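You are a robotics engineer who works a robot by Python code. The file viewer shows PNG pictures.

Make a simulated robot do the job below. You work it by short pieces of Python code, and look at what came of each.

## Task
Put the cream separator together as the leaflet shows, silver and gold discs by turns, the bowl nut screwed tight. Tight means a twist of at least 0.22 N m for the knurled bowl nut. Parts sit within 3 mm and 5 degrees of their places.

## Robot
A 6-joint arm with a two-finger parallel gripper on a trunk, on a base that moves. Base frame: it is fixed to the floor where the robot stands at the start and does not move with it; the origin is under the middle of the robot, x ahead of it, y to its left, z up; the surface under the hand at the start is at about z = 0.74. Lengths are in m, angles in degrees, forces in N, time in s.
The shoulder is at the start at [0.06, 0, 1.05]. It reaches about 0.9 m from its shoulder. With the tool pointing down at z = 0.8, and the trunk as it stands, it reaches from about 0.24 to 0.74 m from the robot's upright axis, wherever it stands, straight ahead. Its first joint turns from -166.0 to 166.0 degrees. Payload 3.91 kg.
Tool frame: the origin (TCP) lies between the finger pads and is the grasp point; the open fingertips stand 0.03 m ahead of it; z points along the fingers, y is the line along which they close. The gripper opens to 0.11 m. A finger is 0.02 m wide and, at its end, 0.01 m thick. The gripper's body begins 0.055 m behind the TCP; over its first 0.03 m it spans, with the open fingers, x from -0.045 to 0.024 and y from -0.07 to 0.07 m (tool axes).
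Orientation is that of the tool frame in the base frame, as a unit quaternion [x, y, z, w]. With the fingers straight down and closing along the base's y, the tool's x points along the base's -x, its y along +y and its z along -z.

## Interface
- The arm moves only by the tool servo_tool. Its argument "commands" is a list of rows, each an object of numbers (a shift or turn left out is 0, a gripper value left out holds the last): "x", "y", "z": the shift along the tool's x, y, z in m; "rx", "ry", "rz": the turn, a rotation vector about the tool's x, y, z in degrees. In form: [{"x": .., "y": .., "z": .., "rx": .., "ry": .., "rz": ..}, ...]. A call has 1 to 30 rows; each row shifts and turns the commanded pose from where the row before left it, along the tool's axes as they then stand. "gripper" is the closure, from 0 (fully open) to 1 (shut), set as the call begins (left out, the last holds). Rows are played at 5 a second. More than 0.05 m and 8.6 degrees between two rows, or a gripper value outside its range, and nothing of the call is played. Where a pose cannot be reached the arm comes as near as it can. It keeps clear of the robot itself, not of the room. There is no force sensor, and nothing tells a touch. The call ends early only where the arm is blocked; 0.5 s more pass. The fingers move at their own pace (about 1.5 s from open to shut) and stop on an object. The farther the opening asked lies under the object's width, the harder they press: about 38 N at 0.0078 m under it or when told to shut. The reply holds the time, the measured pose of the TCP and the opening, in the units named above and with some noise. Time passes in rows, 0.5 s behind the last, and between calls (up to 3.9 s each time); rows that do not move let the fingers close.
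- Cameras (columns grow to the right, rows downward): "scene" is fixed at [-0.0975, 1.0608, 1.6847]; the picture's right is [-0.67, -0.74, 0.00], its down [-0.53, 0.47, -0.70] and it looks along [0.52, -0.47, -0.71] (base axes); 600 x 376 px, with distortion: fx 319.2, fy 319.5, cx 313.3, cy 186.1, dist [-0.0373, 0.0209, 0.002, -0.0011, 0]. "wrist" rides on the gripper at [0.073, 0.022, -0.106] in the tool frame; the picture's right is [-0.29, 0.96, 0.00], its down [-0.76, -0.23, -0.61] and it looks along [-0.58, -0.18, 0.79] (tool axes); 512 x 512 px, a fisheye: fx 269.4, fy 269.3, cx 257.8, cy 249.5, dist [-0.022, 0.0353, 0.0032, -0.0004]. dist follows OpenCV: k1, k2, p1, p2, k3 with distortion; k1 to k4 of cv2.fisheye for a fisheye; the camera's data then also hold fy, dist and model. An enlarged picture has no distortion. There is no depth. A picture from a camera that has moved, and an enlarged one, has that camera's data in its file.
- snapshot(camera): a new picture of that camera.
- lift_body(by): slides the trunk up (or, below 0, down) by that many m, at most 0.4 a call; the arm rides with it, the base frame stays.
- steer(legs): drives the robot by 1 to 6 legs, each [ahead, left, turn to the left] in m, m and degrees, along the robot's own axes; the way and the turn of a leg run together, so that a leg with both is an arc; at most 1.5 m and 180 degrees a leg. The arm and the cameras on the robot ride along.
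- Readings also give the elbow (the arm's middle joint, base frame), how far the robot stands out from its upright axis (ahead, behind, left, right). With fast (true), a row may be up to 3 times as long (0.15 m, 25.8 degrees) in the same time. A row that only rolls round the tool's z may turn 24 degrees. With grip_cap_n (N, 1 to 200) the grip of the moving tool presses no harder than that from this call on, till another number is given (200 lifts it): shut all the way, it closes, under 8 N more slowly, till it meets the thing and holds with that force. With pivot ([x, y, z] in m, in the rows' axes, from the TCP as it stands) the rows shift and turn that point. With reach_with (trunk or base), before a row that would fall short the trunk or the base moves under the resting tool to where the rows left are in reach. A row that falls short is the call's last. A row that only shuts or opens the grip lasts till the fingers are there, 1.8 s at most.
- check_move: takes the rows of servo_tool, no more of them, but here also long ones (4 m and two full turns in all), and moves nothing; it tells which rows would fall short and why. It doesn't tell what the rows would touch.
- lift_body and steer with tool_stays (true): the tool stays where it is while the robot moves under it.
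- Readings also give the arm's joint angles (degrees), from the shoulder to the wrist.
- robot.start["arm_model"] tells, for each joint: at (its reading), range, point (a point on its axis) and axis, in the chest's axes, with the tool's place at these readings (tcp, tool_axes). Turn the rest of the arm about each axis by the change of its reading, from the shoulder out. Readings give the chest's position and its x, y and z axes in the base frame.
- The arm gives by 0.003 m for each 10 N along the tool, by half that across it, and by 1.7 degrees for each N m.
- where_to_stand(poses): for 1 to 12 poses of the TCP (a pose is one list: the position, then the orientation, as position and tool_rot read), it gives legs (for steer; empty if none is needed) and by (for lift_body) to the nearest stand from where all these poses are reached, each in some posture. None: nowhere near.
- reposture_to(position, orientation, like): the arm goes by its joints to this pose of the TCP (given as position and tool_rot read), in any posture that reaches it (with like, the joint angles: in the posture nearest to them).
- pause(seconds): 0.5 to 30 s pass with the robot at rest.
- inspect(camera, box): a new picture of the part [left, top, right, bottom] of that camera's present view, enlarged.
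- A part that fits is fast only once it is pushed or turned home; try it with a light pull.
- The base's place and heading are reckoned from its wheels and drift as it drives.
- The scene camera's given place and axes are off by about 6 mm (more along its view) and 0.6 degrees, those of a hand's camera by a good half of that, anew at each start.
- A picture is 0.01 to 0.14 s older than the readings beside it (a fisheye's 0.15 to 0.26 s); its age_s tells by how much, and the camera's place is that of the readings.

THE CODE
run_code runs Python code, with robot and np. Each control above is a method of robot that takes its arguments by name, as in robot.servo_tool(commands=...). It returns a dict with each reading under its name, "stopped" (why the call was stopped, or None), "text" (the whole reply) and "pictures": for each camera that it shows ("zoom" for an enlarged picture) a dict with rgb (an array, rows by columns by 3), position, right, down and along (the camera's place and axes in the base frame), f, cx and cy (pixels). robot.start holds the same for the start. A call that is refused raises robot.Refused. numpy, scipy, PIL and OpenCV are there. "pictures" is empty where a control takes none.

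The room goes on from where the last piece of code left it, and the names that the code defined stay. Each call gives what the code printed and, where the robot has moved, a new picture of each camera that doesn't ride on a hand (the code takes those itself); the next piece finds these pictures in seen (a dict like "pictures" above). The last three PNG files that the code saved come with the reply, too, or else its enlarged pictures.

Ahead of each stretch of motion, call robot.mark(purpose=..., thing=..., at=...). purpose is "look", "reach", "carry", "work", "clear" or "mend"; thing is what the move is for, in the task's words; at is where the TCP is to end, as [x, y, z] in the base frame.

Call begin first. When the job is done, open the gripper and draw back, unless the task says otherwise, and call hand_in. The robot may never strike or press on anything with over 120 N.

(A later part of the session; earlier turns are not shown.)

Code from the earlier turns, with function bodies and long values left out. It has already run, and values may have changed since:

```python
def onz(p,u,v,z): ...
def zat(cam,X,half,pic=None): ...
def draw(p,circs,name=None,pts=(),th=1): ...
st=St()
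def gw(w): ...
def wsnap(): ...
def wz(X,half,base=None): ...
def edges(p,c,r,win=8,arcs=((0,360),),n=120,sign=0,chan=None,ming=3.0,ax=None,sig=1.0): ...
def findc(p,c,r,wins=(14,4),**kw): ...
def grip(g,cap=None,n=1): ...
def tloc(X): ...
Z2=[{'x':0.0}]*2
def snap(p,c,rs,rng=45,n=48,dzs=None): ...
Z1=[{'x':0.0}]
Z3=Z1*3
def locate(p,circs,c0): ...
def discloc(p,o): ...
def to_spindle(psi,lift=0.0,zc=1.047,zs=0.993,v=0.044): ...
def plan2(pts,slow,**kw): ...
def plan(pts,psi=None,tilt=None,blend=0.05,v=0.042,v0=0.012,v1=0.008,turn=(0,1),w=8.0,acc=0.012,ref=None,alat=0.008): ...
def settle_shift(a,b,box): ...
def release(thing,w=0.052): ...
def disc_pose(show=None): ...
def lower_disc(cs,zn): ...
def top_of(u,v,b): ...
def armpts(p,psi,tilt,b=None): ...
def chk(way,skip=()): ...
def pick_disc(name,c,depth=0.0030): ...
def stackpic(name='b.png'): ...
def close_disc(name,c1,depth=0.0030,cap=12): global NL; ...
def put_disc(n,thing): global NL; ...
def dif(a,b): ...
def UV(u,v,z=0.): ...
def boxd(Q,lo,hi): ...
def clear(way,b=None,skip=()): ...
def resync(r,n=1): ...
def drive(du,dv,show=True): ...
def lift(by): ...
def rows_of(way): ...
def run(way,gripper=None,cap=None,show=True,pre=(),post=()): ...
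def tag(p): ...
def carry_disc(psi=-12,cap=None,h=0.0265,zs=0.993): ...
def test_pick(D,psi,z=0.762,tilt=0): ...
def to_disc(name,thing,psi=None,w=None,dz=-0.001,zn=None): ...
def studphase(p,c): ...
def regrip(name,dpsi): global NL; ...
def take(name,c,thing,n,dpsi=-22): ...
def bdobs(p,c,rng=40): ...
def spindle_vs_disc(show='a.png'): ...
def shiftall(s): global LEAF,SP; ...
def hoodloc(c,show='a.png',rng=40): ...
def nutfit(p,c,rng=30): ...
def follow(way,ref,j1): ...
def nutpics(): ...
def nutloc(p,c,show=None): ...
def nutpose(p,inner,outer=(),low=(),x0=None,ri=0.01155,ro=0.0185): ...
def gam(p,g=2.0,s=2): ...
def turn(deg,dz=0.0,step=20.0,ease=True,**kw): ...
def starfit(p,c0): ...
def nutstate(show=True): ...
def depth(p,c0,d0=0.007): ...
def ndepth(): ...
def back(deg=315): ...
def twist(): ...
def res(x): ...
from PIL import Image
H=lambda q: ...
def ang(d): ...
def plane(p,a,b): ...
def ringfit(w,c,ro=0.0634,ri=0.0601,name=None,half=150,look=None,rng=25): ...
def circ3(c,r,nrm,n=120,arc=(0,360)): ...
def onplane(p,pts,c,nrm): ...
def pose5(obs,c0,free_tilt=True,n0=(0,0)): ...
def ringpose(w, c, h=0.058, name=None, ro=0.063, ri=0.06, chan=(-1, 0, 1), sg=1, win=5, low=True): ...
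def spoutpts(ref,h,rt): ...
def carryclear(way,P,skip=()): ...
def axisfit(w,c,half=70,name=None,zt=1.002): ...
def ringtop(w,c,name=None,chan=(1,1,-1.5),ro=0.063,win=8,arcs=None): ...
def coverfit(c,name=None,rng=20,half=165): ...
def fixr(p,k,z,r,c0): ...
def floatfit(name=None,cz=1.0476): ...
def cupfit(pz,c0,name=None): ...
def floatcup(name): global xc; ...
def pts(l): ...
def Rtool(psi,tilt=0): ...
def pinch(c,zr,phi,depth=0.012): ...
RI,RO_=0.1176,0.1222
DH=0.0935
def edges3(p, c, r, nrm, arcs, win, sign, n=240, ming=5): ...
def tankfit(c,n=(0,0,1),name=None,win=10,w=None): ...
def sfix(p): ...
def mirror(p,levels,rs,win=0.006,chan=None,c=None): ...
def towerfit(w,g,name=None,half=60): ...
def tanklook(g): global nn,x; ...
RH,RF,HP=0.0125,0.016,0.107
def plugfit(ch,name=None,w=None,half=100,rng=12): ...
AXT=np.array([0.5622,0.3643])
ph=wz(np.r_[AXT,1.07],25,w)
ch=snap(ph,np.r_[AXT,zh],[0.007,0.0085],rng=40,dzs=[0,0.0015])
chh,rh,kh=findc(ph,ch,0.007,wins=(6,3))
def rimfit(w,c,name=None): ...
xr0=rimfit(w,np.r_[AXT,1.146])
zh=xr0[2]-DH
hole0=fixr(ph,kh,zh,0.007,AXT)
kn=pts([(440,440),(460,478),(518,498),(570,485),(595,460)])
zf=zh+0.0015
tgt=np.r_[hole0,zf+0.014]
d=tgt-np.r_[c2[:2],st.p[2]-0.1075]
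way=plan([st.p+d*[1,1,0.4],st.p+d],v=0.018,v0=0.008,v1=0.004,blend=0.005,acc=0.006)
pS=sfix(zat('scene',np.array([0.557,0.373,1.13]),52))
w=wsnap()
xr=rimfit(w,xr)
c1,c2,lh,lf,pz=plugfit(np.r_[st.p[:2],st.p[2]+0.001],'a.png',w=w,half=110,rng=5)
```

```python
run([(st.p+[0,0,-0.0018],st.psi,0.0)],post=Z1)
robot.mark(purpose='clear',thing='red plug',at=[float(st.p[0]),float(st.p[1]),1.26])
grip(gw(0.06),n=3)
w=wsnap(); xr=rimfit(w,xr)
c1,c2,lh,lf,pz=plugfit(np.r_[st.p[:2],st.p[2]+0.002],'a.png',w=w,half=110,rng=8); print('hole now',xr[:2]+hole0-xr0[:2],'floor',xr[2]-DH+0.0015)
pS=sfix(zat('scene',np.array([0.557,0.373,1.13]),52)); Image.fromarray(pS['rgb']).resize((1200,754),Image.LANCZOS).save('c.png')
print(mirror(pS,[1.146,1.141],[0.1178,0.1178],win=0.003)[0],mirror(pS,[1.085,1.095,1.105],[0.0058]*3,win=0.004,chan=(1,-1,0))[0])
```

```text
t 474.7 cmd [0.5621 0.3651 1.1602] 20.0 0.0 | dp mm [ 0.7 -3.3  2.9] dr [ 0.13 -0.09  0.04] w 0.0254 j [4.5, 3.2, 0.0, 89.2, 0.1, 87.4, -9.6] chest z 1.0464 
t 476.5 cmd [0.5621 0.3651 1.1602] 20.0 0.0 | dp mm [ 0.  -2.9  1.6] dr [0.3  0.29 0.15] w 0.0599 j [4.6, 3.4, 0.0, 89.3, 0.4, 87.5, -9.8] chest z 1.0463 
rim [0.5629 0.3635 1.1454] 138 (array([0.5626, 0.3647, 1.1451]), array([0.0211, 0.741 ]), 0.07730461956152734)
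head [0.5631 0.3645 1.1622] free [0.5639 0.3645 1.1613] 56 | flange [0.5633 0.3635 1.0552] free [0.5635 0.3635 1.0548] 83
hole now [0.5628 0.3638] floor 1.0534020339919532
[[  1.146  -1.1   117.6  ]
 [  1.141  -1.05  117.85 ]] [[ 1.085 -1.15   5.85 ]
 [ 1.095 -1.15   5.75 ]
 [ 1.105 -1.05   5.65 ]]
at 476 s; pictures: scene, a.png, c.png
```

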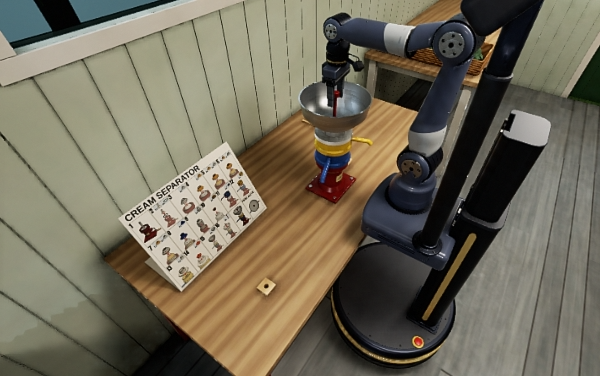

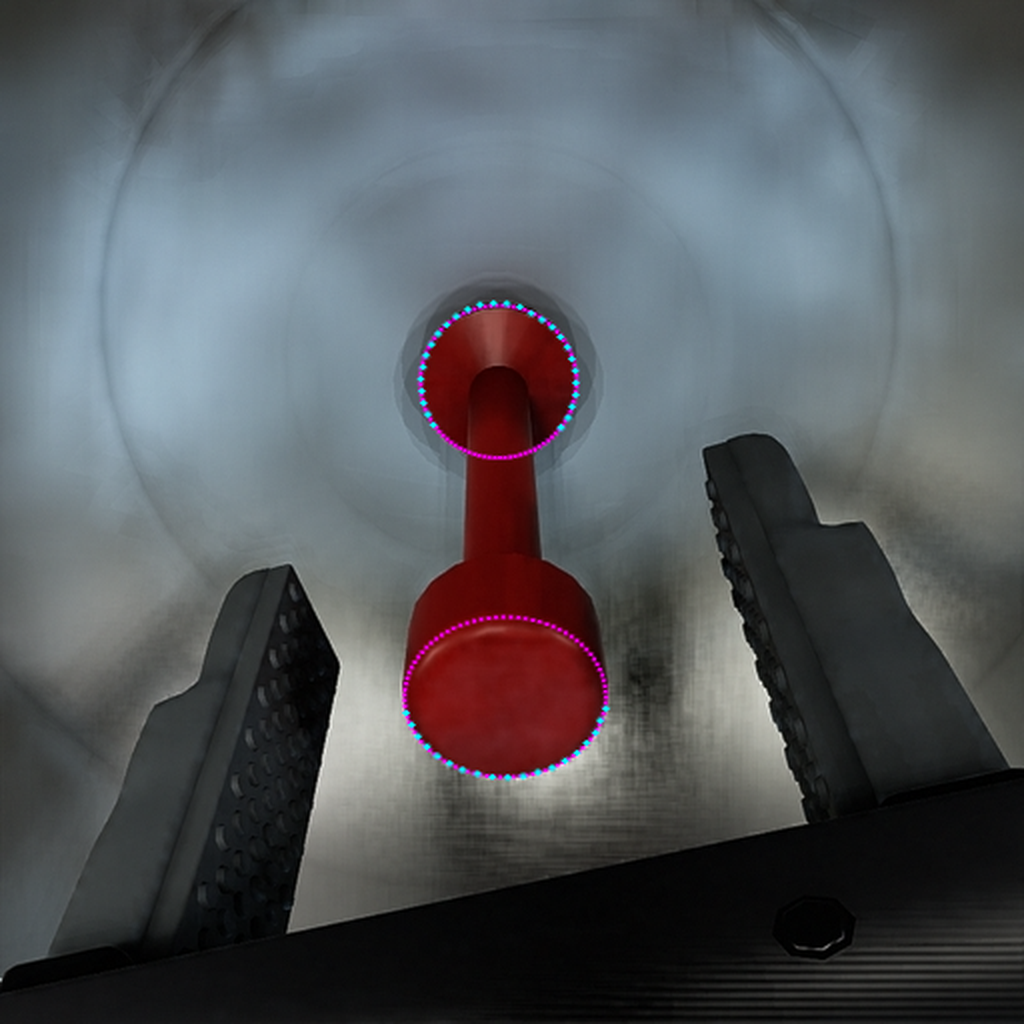

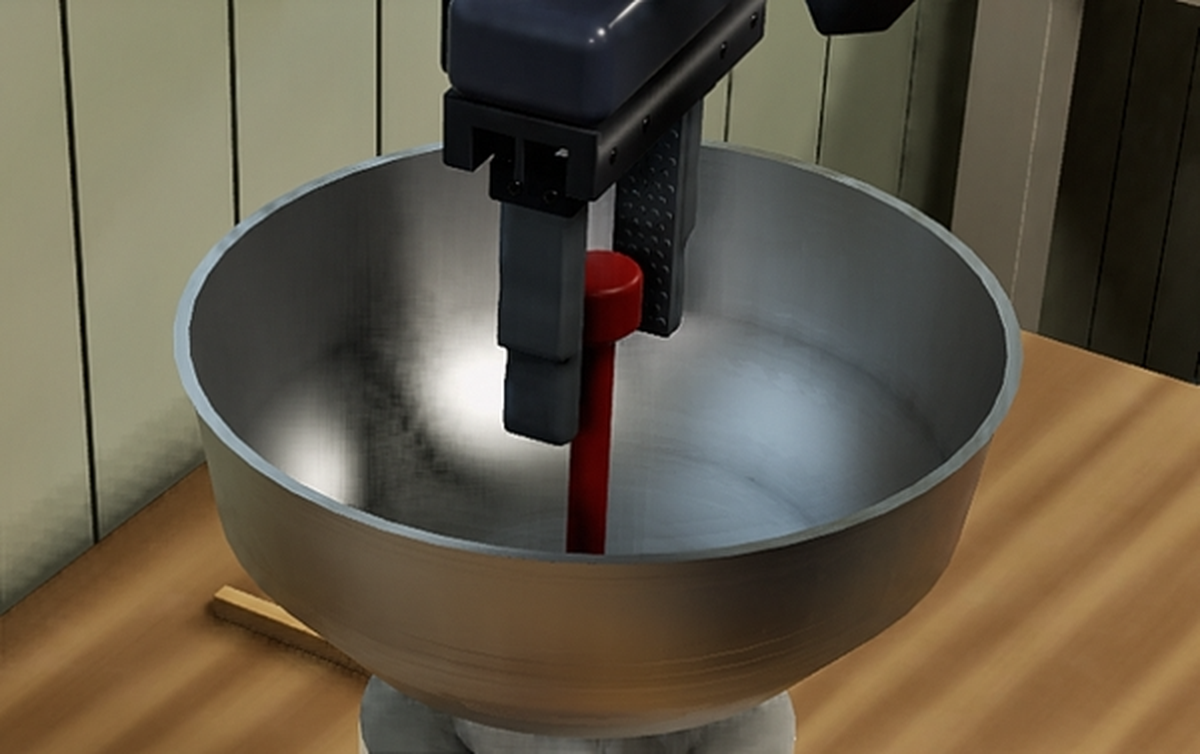

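```python
END=np.array([0.53,0.13,1.27])
way=plan([np.r_[st.p[:2],1.27],END],blend=0.05,v=0.035)
print([q[0].round(3) for q in way]); chk(way)
robot.mark(purpose='clear',thing='cream separator',at=[float(v_) for v_ in END])
run(way,gripper=0.0,cap=200,post=Z2)
w=wsnap(); WE=w; Image.fromarray(w['rgb']).resize((1024,1024),Image.LANCZOS).save('a.png')
pS=sfix(zat('scene',np.array([0.557,0.373,0.985]),118)); PE=pS; Image.fromarray(pS['rgb']).resize((1500,942),Image.LANCZOS).save('b.png')
```

```text
[array([0.562, 0.365, 1.176]), array([0.562, 0.365, 1.199]), array([0.562, 0.365, 1.226]), array([0.561, 0.36 , 1.246]), array([0.56, 0.35, 1.26]), array([0.558, 0.335, 1.268]), array([0.555, 0.312, 1.27 ]), array([0.551, 0.281, 1.27 ]), array([0.546, 0.247, 1.27 ]), array([0.541, 0.213, 1.27 ]), array([0.537, 0.182, 1.27 ]), array([0.534, 0.158, 1.27 ]), array([0.531, 0.141, 1.27 ]), array([0.53, 0.13, 1.27])]
14 rows; every row is in reach {}
t 479.7 cmd [0.53 0.13 1.27] 20.0 0.0 | dp mm [-0.4 -5.4  0.3] dr [0.3  0.29 0.15] w 0.1097 j [46.6, 5.9, 0.0, 68.2, 0.2, 106.2, -51.7] chest z 1.0463
at 480 s; pictures: scene, a.png, b.png
```

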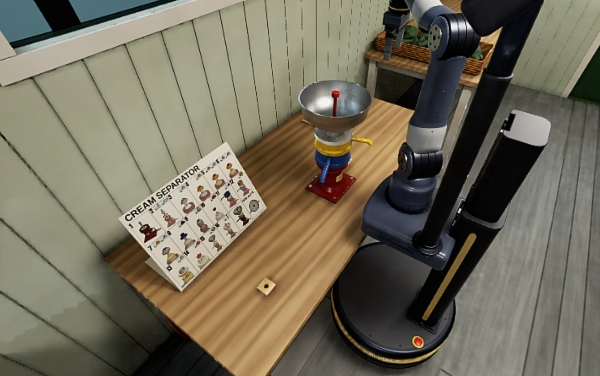

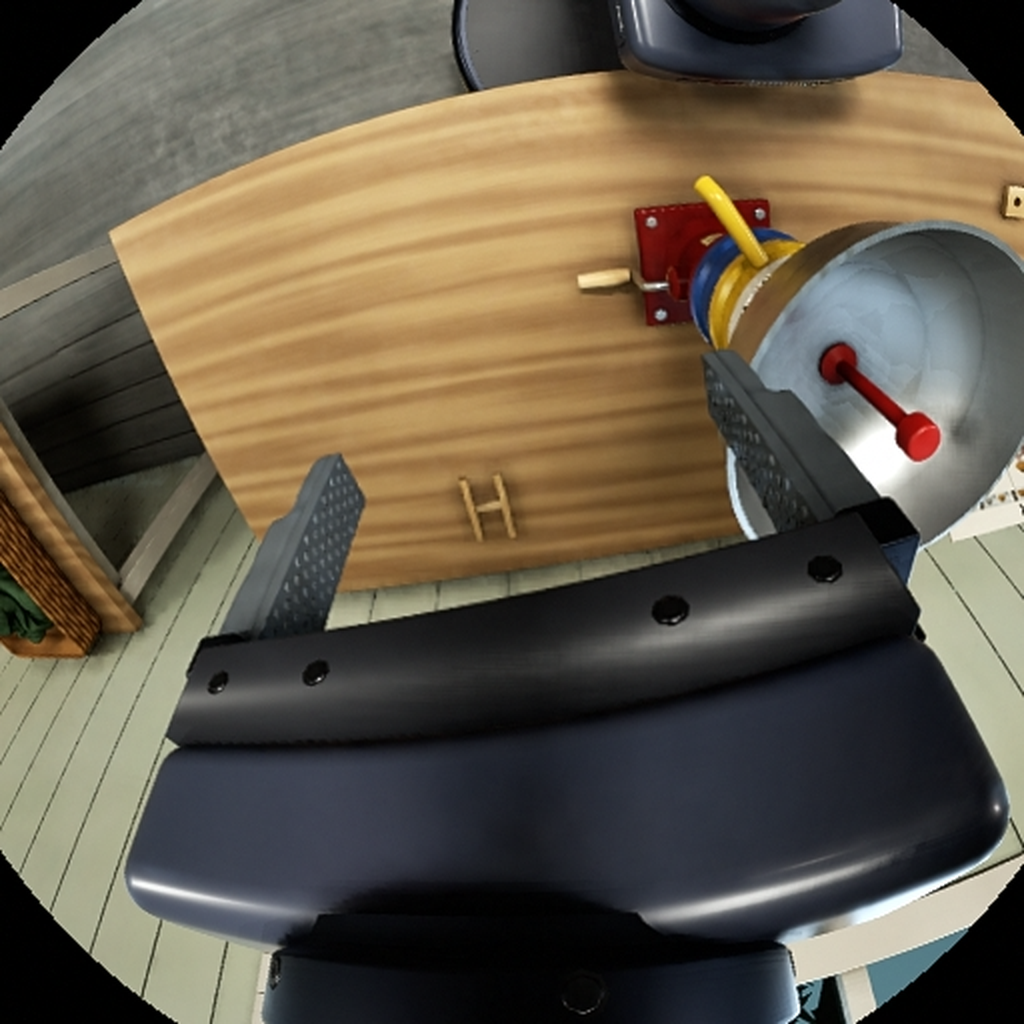

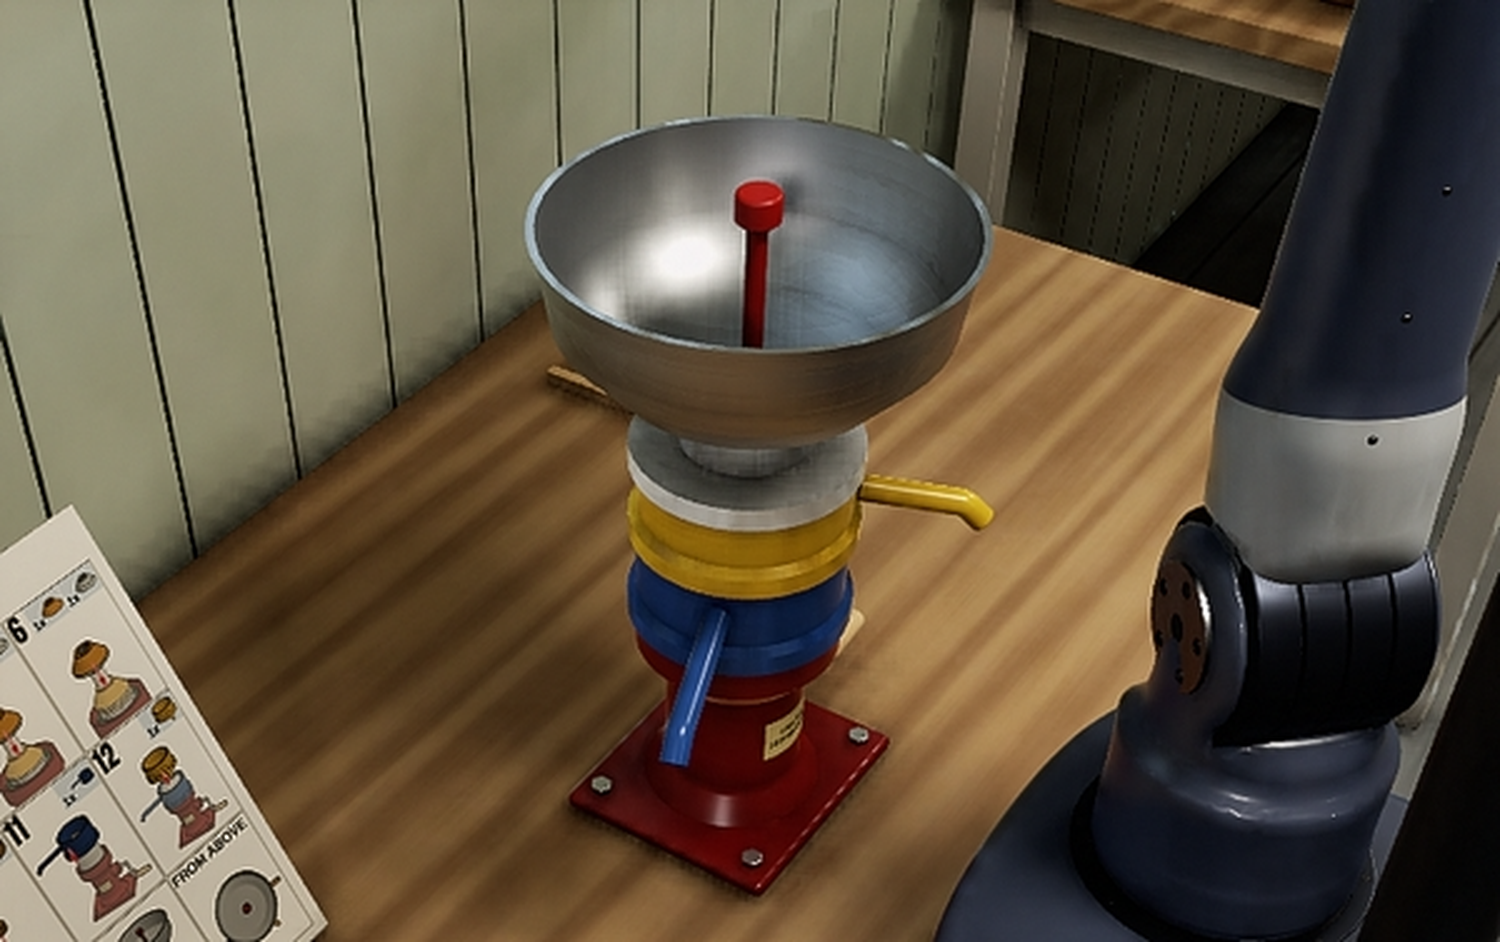

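```python
pz=wz(np.array([0.52,0.32,0.90]),60,WE); PE2=pz
Image.fromarray(pz['rgb']).resize((1024,1024),Image.LANCZOS).save('a.png')
S1=robot.snapshot(camera='scene')['pictures']['scene']['rgb']; S0_=robot.start['pictures']['scene']['rgb']
Image.fromarray(np.vstack([S0_,S1])).resize((1050,1316),Image.LANCZOS).save('b.png')
pS=sfix(zat('scene',np.array([0.55,0.385,0.945]),44)); PE3=pS
m,PP=mirror(pS,[1.008,1.004,0.958,0.954,0.93,0.90,0.896,0.88],[0.0688,0.0688,0.0688,0.0688,0.0638,0.0688,0.0688,0.0637],win=0.003); print(m.round(3))
Image.fromarray(draw(pS,[],pts=PP)).resize((1200,754),Image.LANCZOS).save('c.png')
```

```text
[[ 1.008 -1.4   68.8  ]
 [ 1.004 -0.65  68.55 ]
 [ 0.958 -1.15  68.75 ]
 [ 0.954 -1.4   68.7  ]
 [ 0.93  -1.15  65.55 ]
 [ 0.9   -1.6   68.8  ]
 [ 0.896 -1.6   68.7  ]
 [ 0.88   0.25  66.25 ]]
at 480 s; pictures: a.png, b.png, c.png
```

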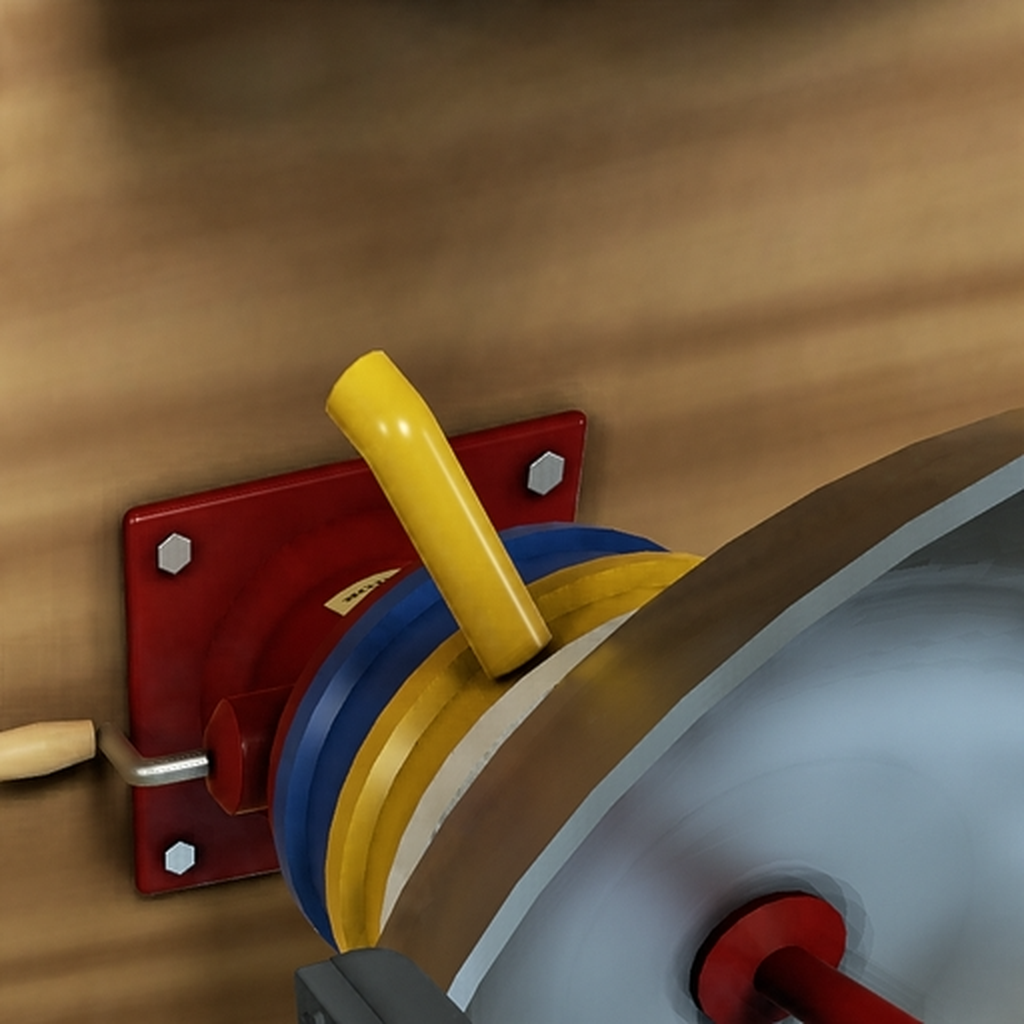

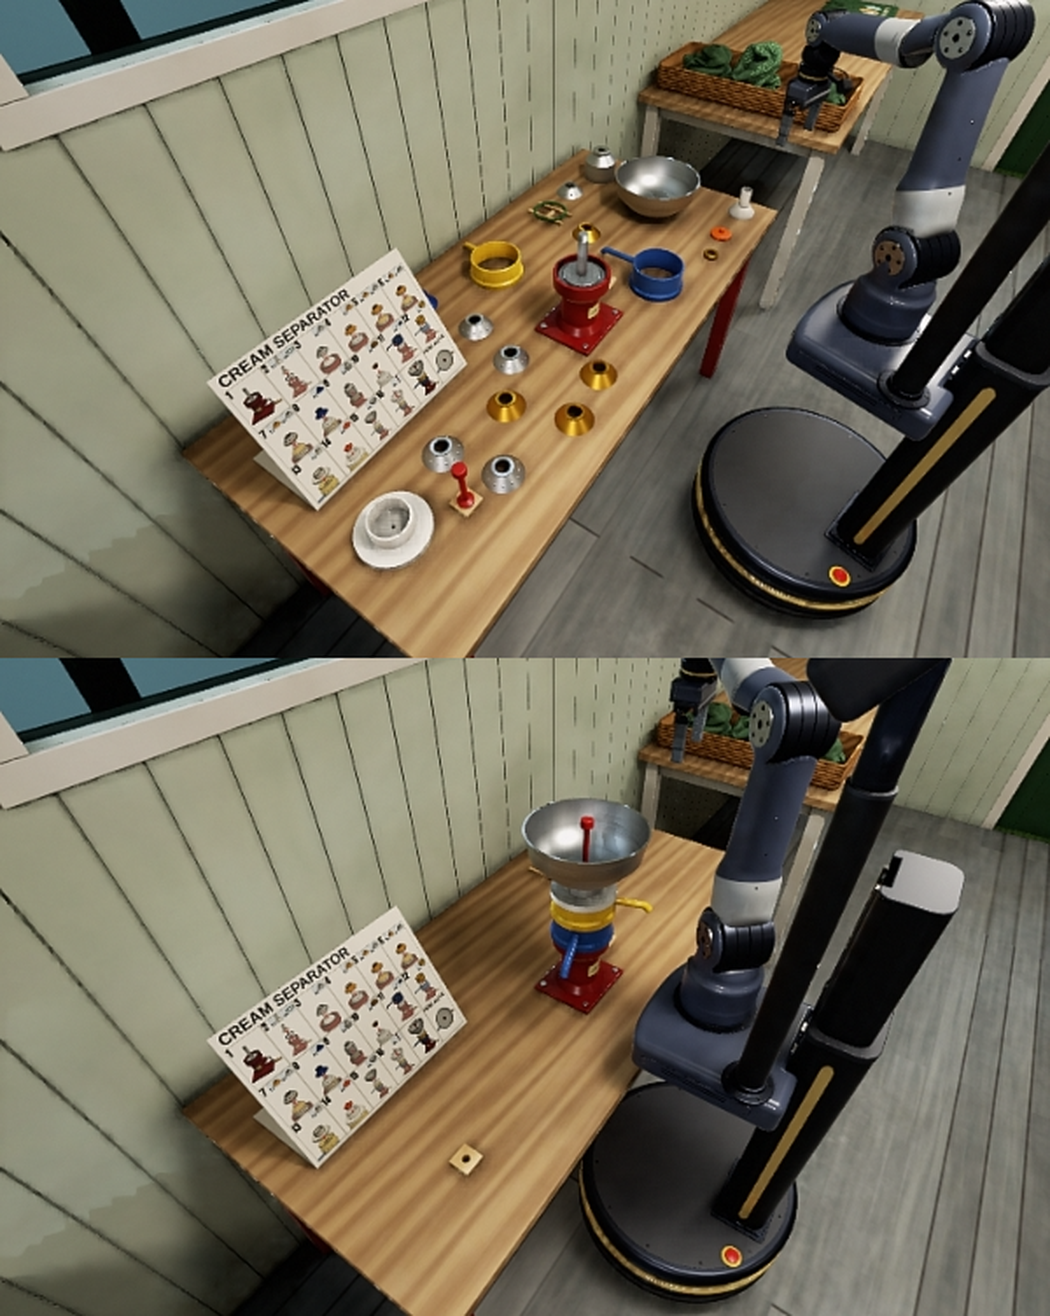

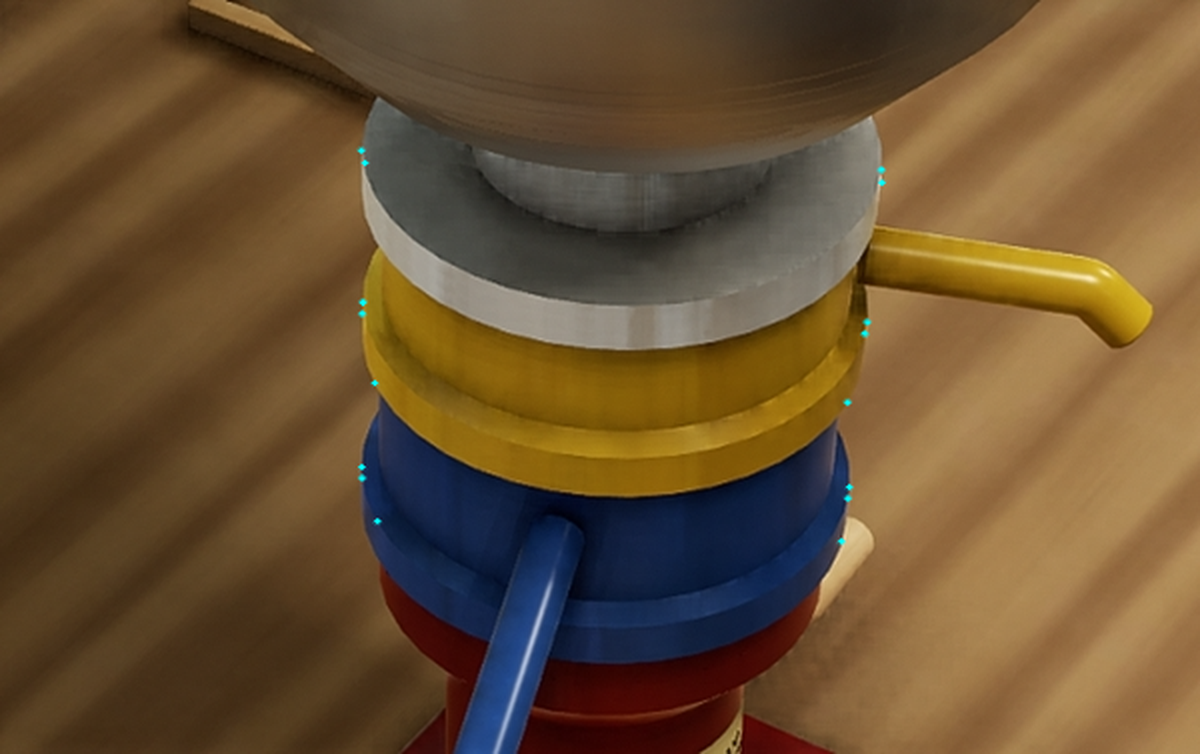

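```python
pz=PE2
b1=onz(pz,*H((174,554)),0.7535); b2=onz(pz,*H((546,473)),0.7535); b3=onz(pz,*H((180,858)),0.7535)
cr=ang(b1-b2); ax=(b2+b3)/2; print('crank',cr,ang(b3-b1)-90,'axis',ax)
y1=onz(pz,*H((520,656)),0.9475+0.0335); y2=onz(pz,*H((400,442)),0.9475+0.0235)
print('yellow',ang(y2-y1)-cr,ang(y2[:2]-ax[:2])-cr,ang(y1[:2]-ax[:2])-cr,np.linalg.norm(y1[:2]-ax[:2]),np.linalg.norm(y2[:2]-ax[:2]))
cb=snap(PE3,np.r_[0.5575,0.3735,0.8925],[0.0688],rng=8); print(cb)
q1=onz(PE3,*H((553,545)),0.9305); q2=onz(PE3,*H((487,745)),0.9250)
print('blue',ang(q2[:2]-cb[:2])+76.2,ang(q2-q1)+76.2)
```

```text
crank -76.07884768213414 -76.11327839726715 axis [0.5636 0.3622 0.7535]
yellow -60.07826937706598 -60.393154730503554 -60.67113698163 0.06655787615311141 0.1253138726260115
[0.5568 0.3742 0.8925]
blue 199.16262397333855 199.36393853744676
at 480 s; pictures: none, as the robot has not moved
```

Request:
hand_in()

```text
Handed in.
```

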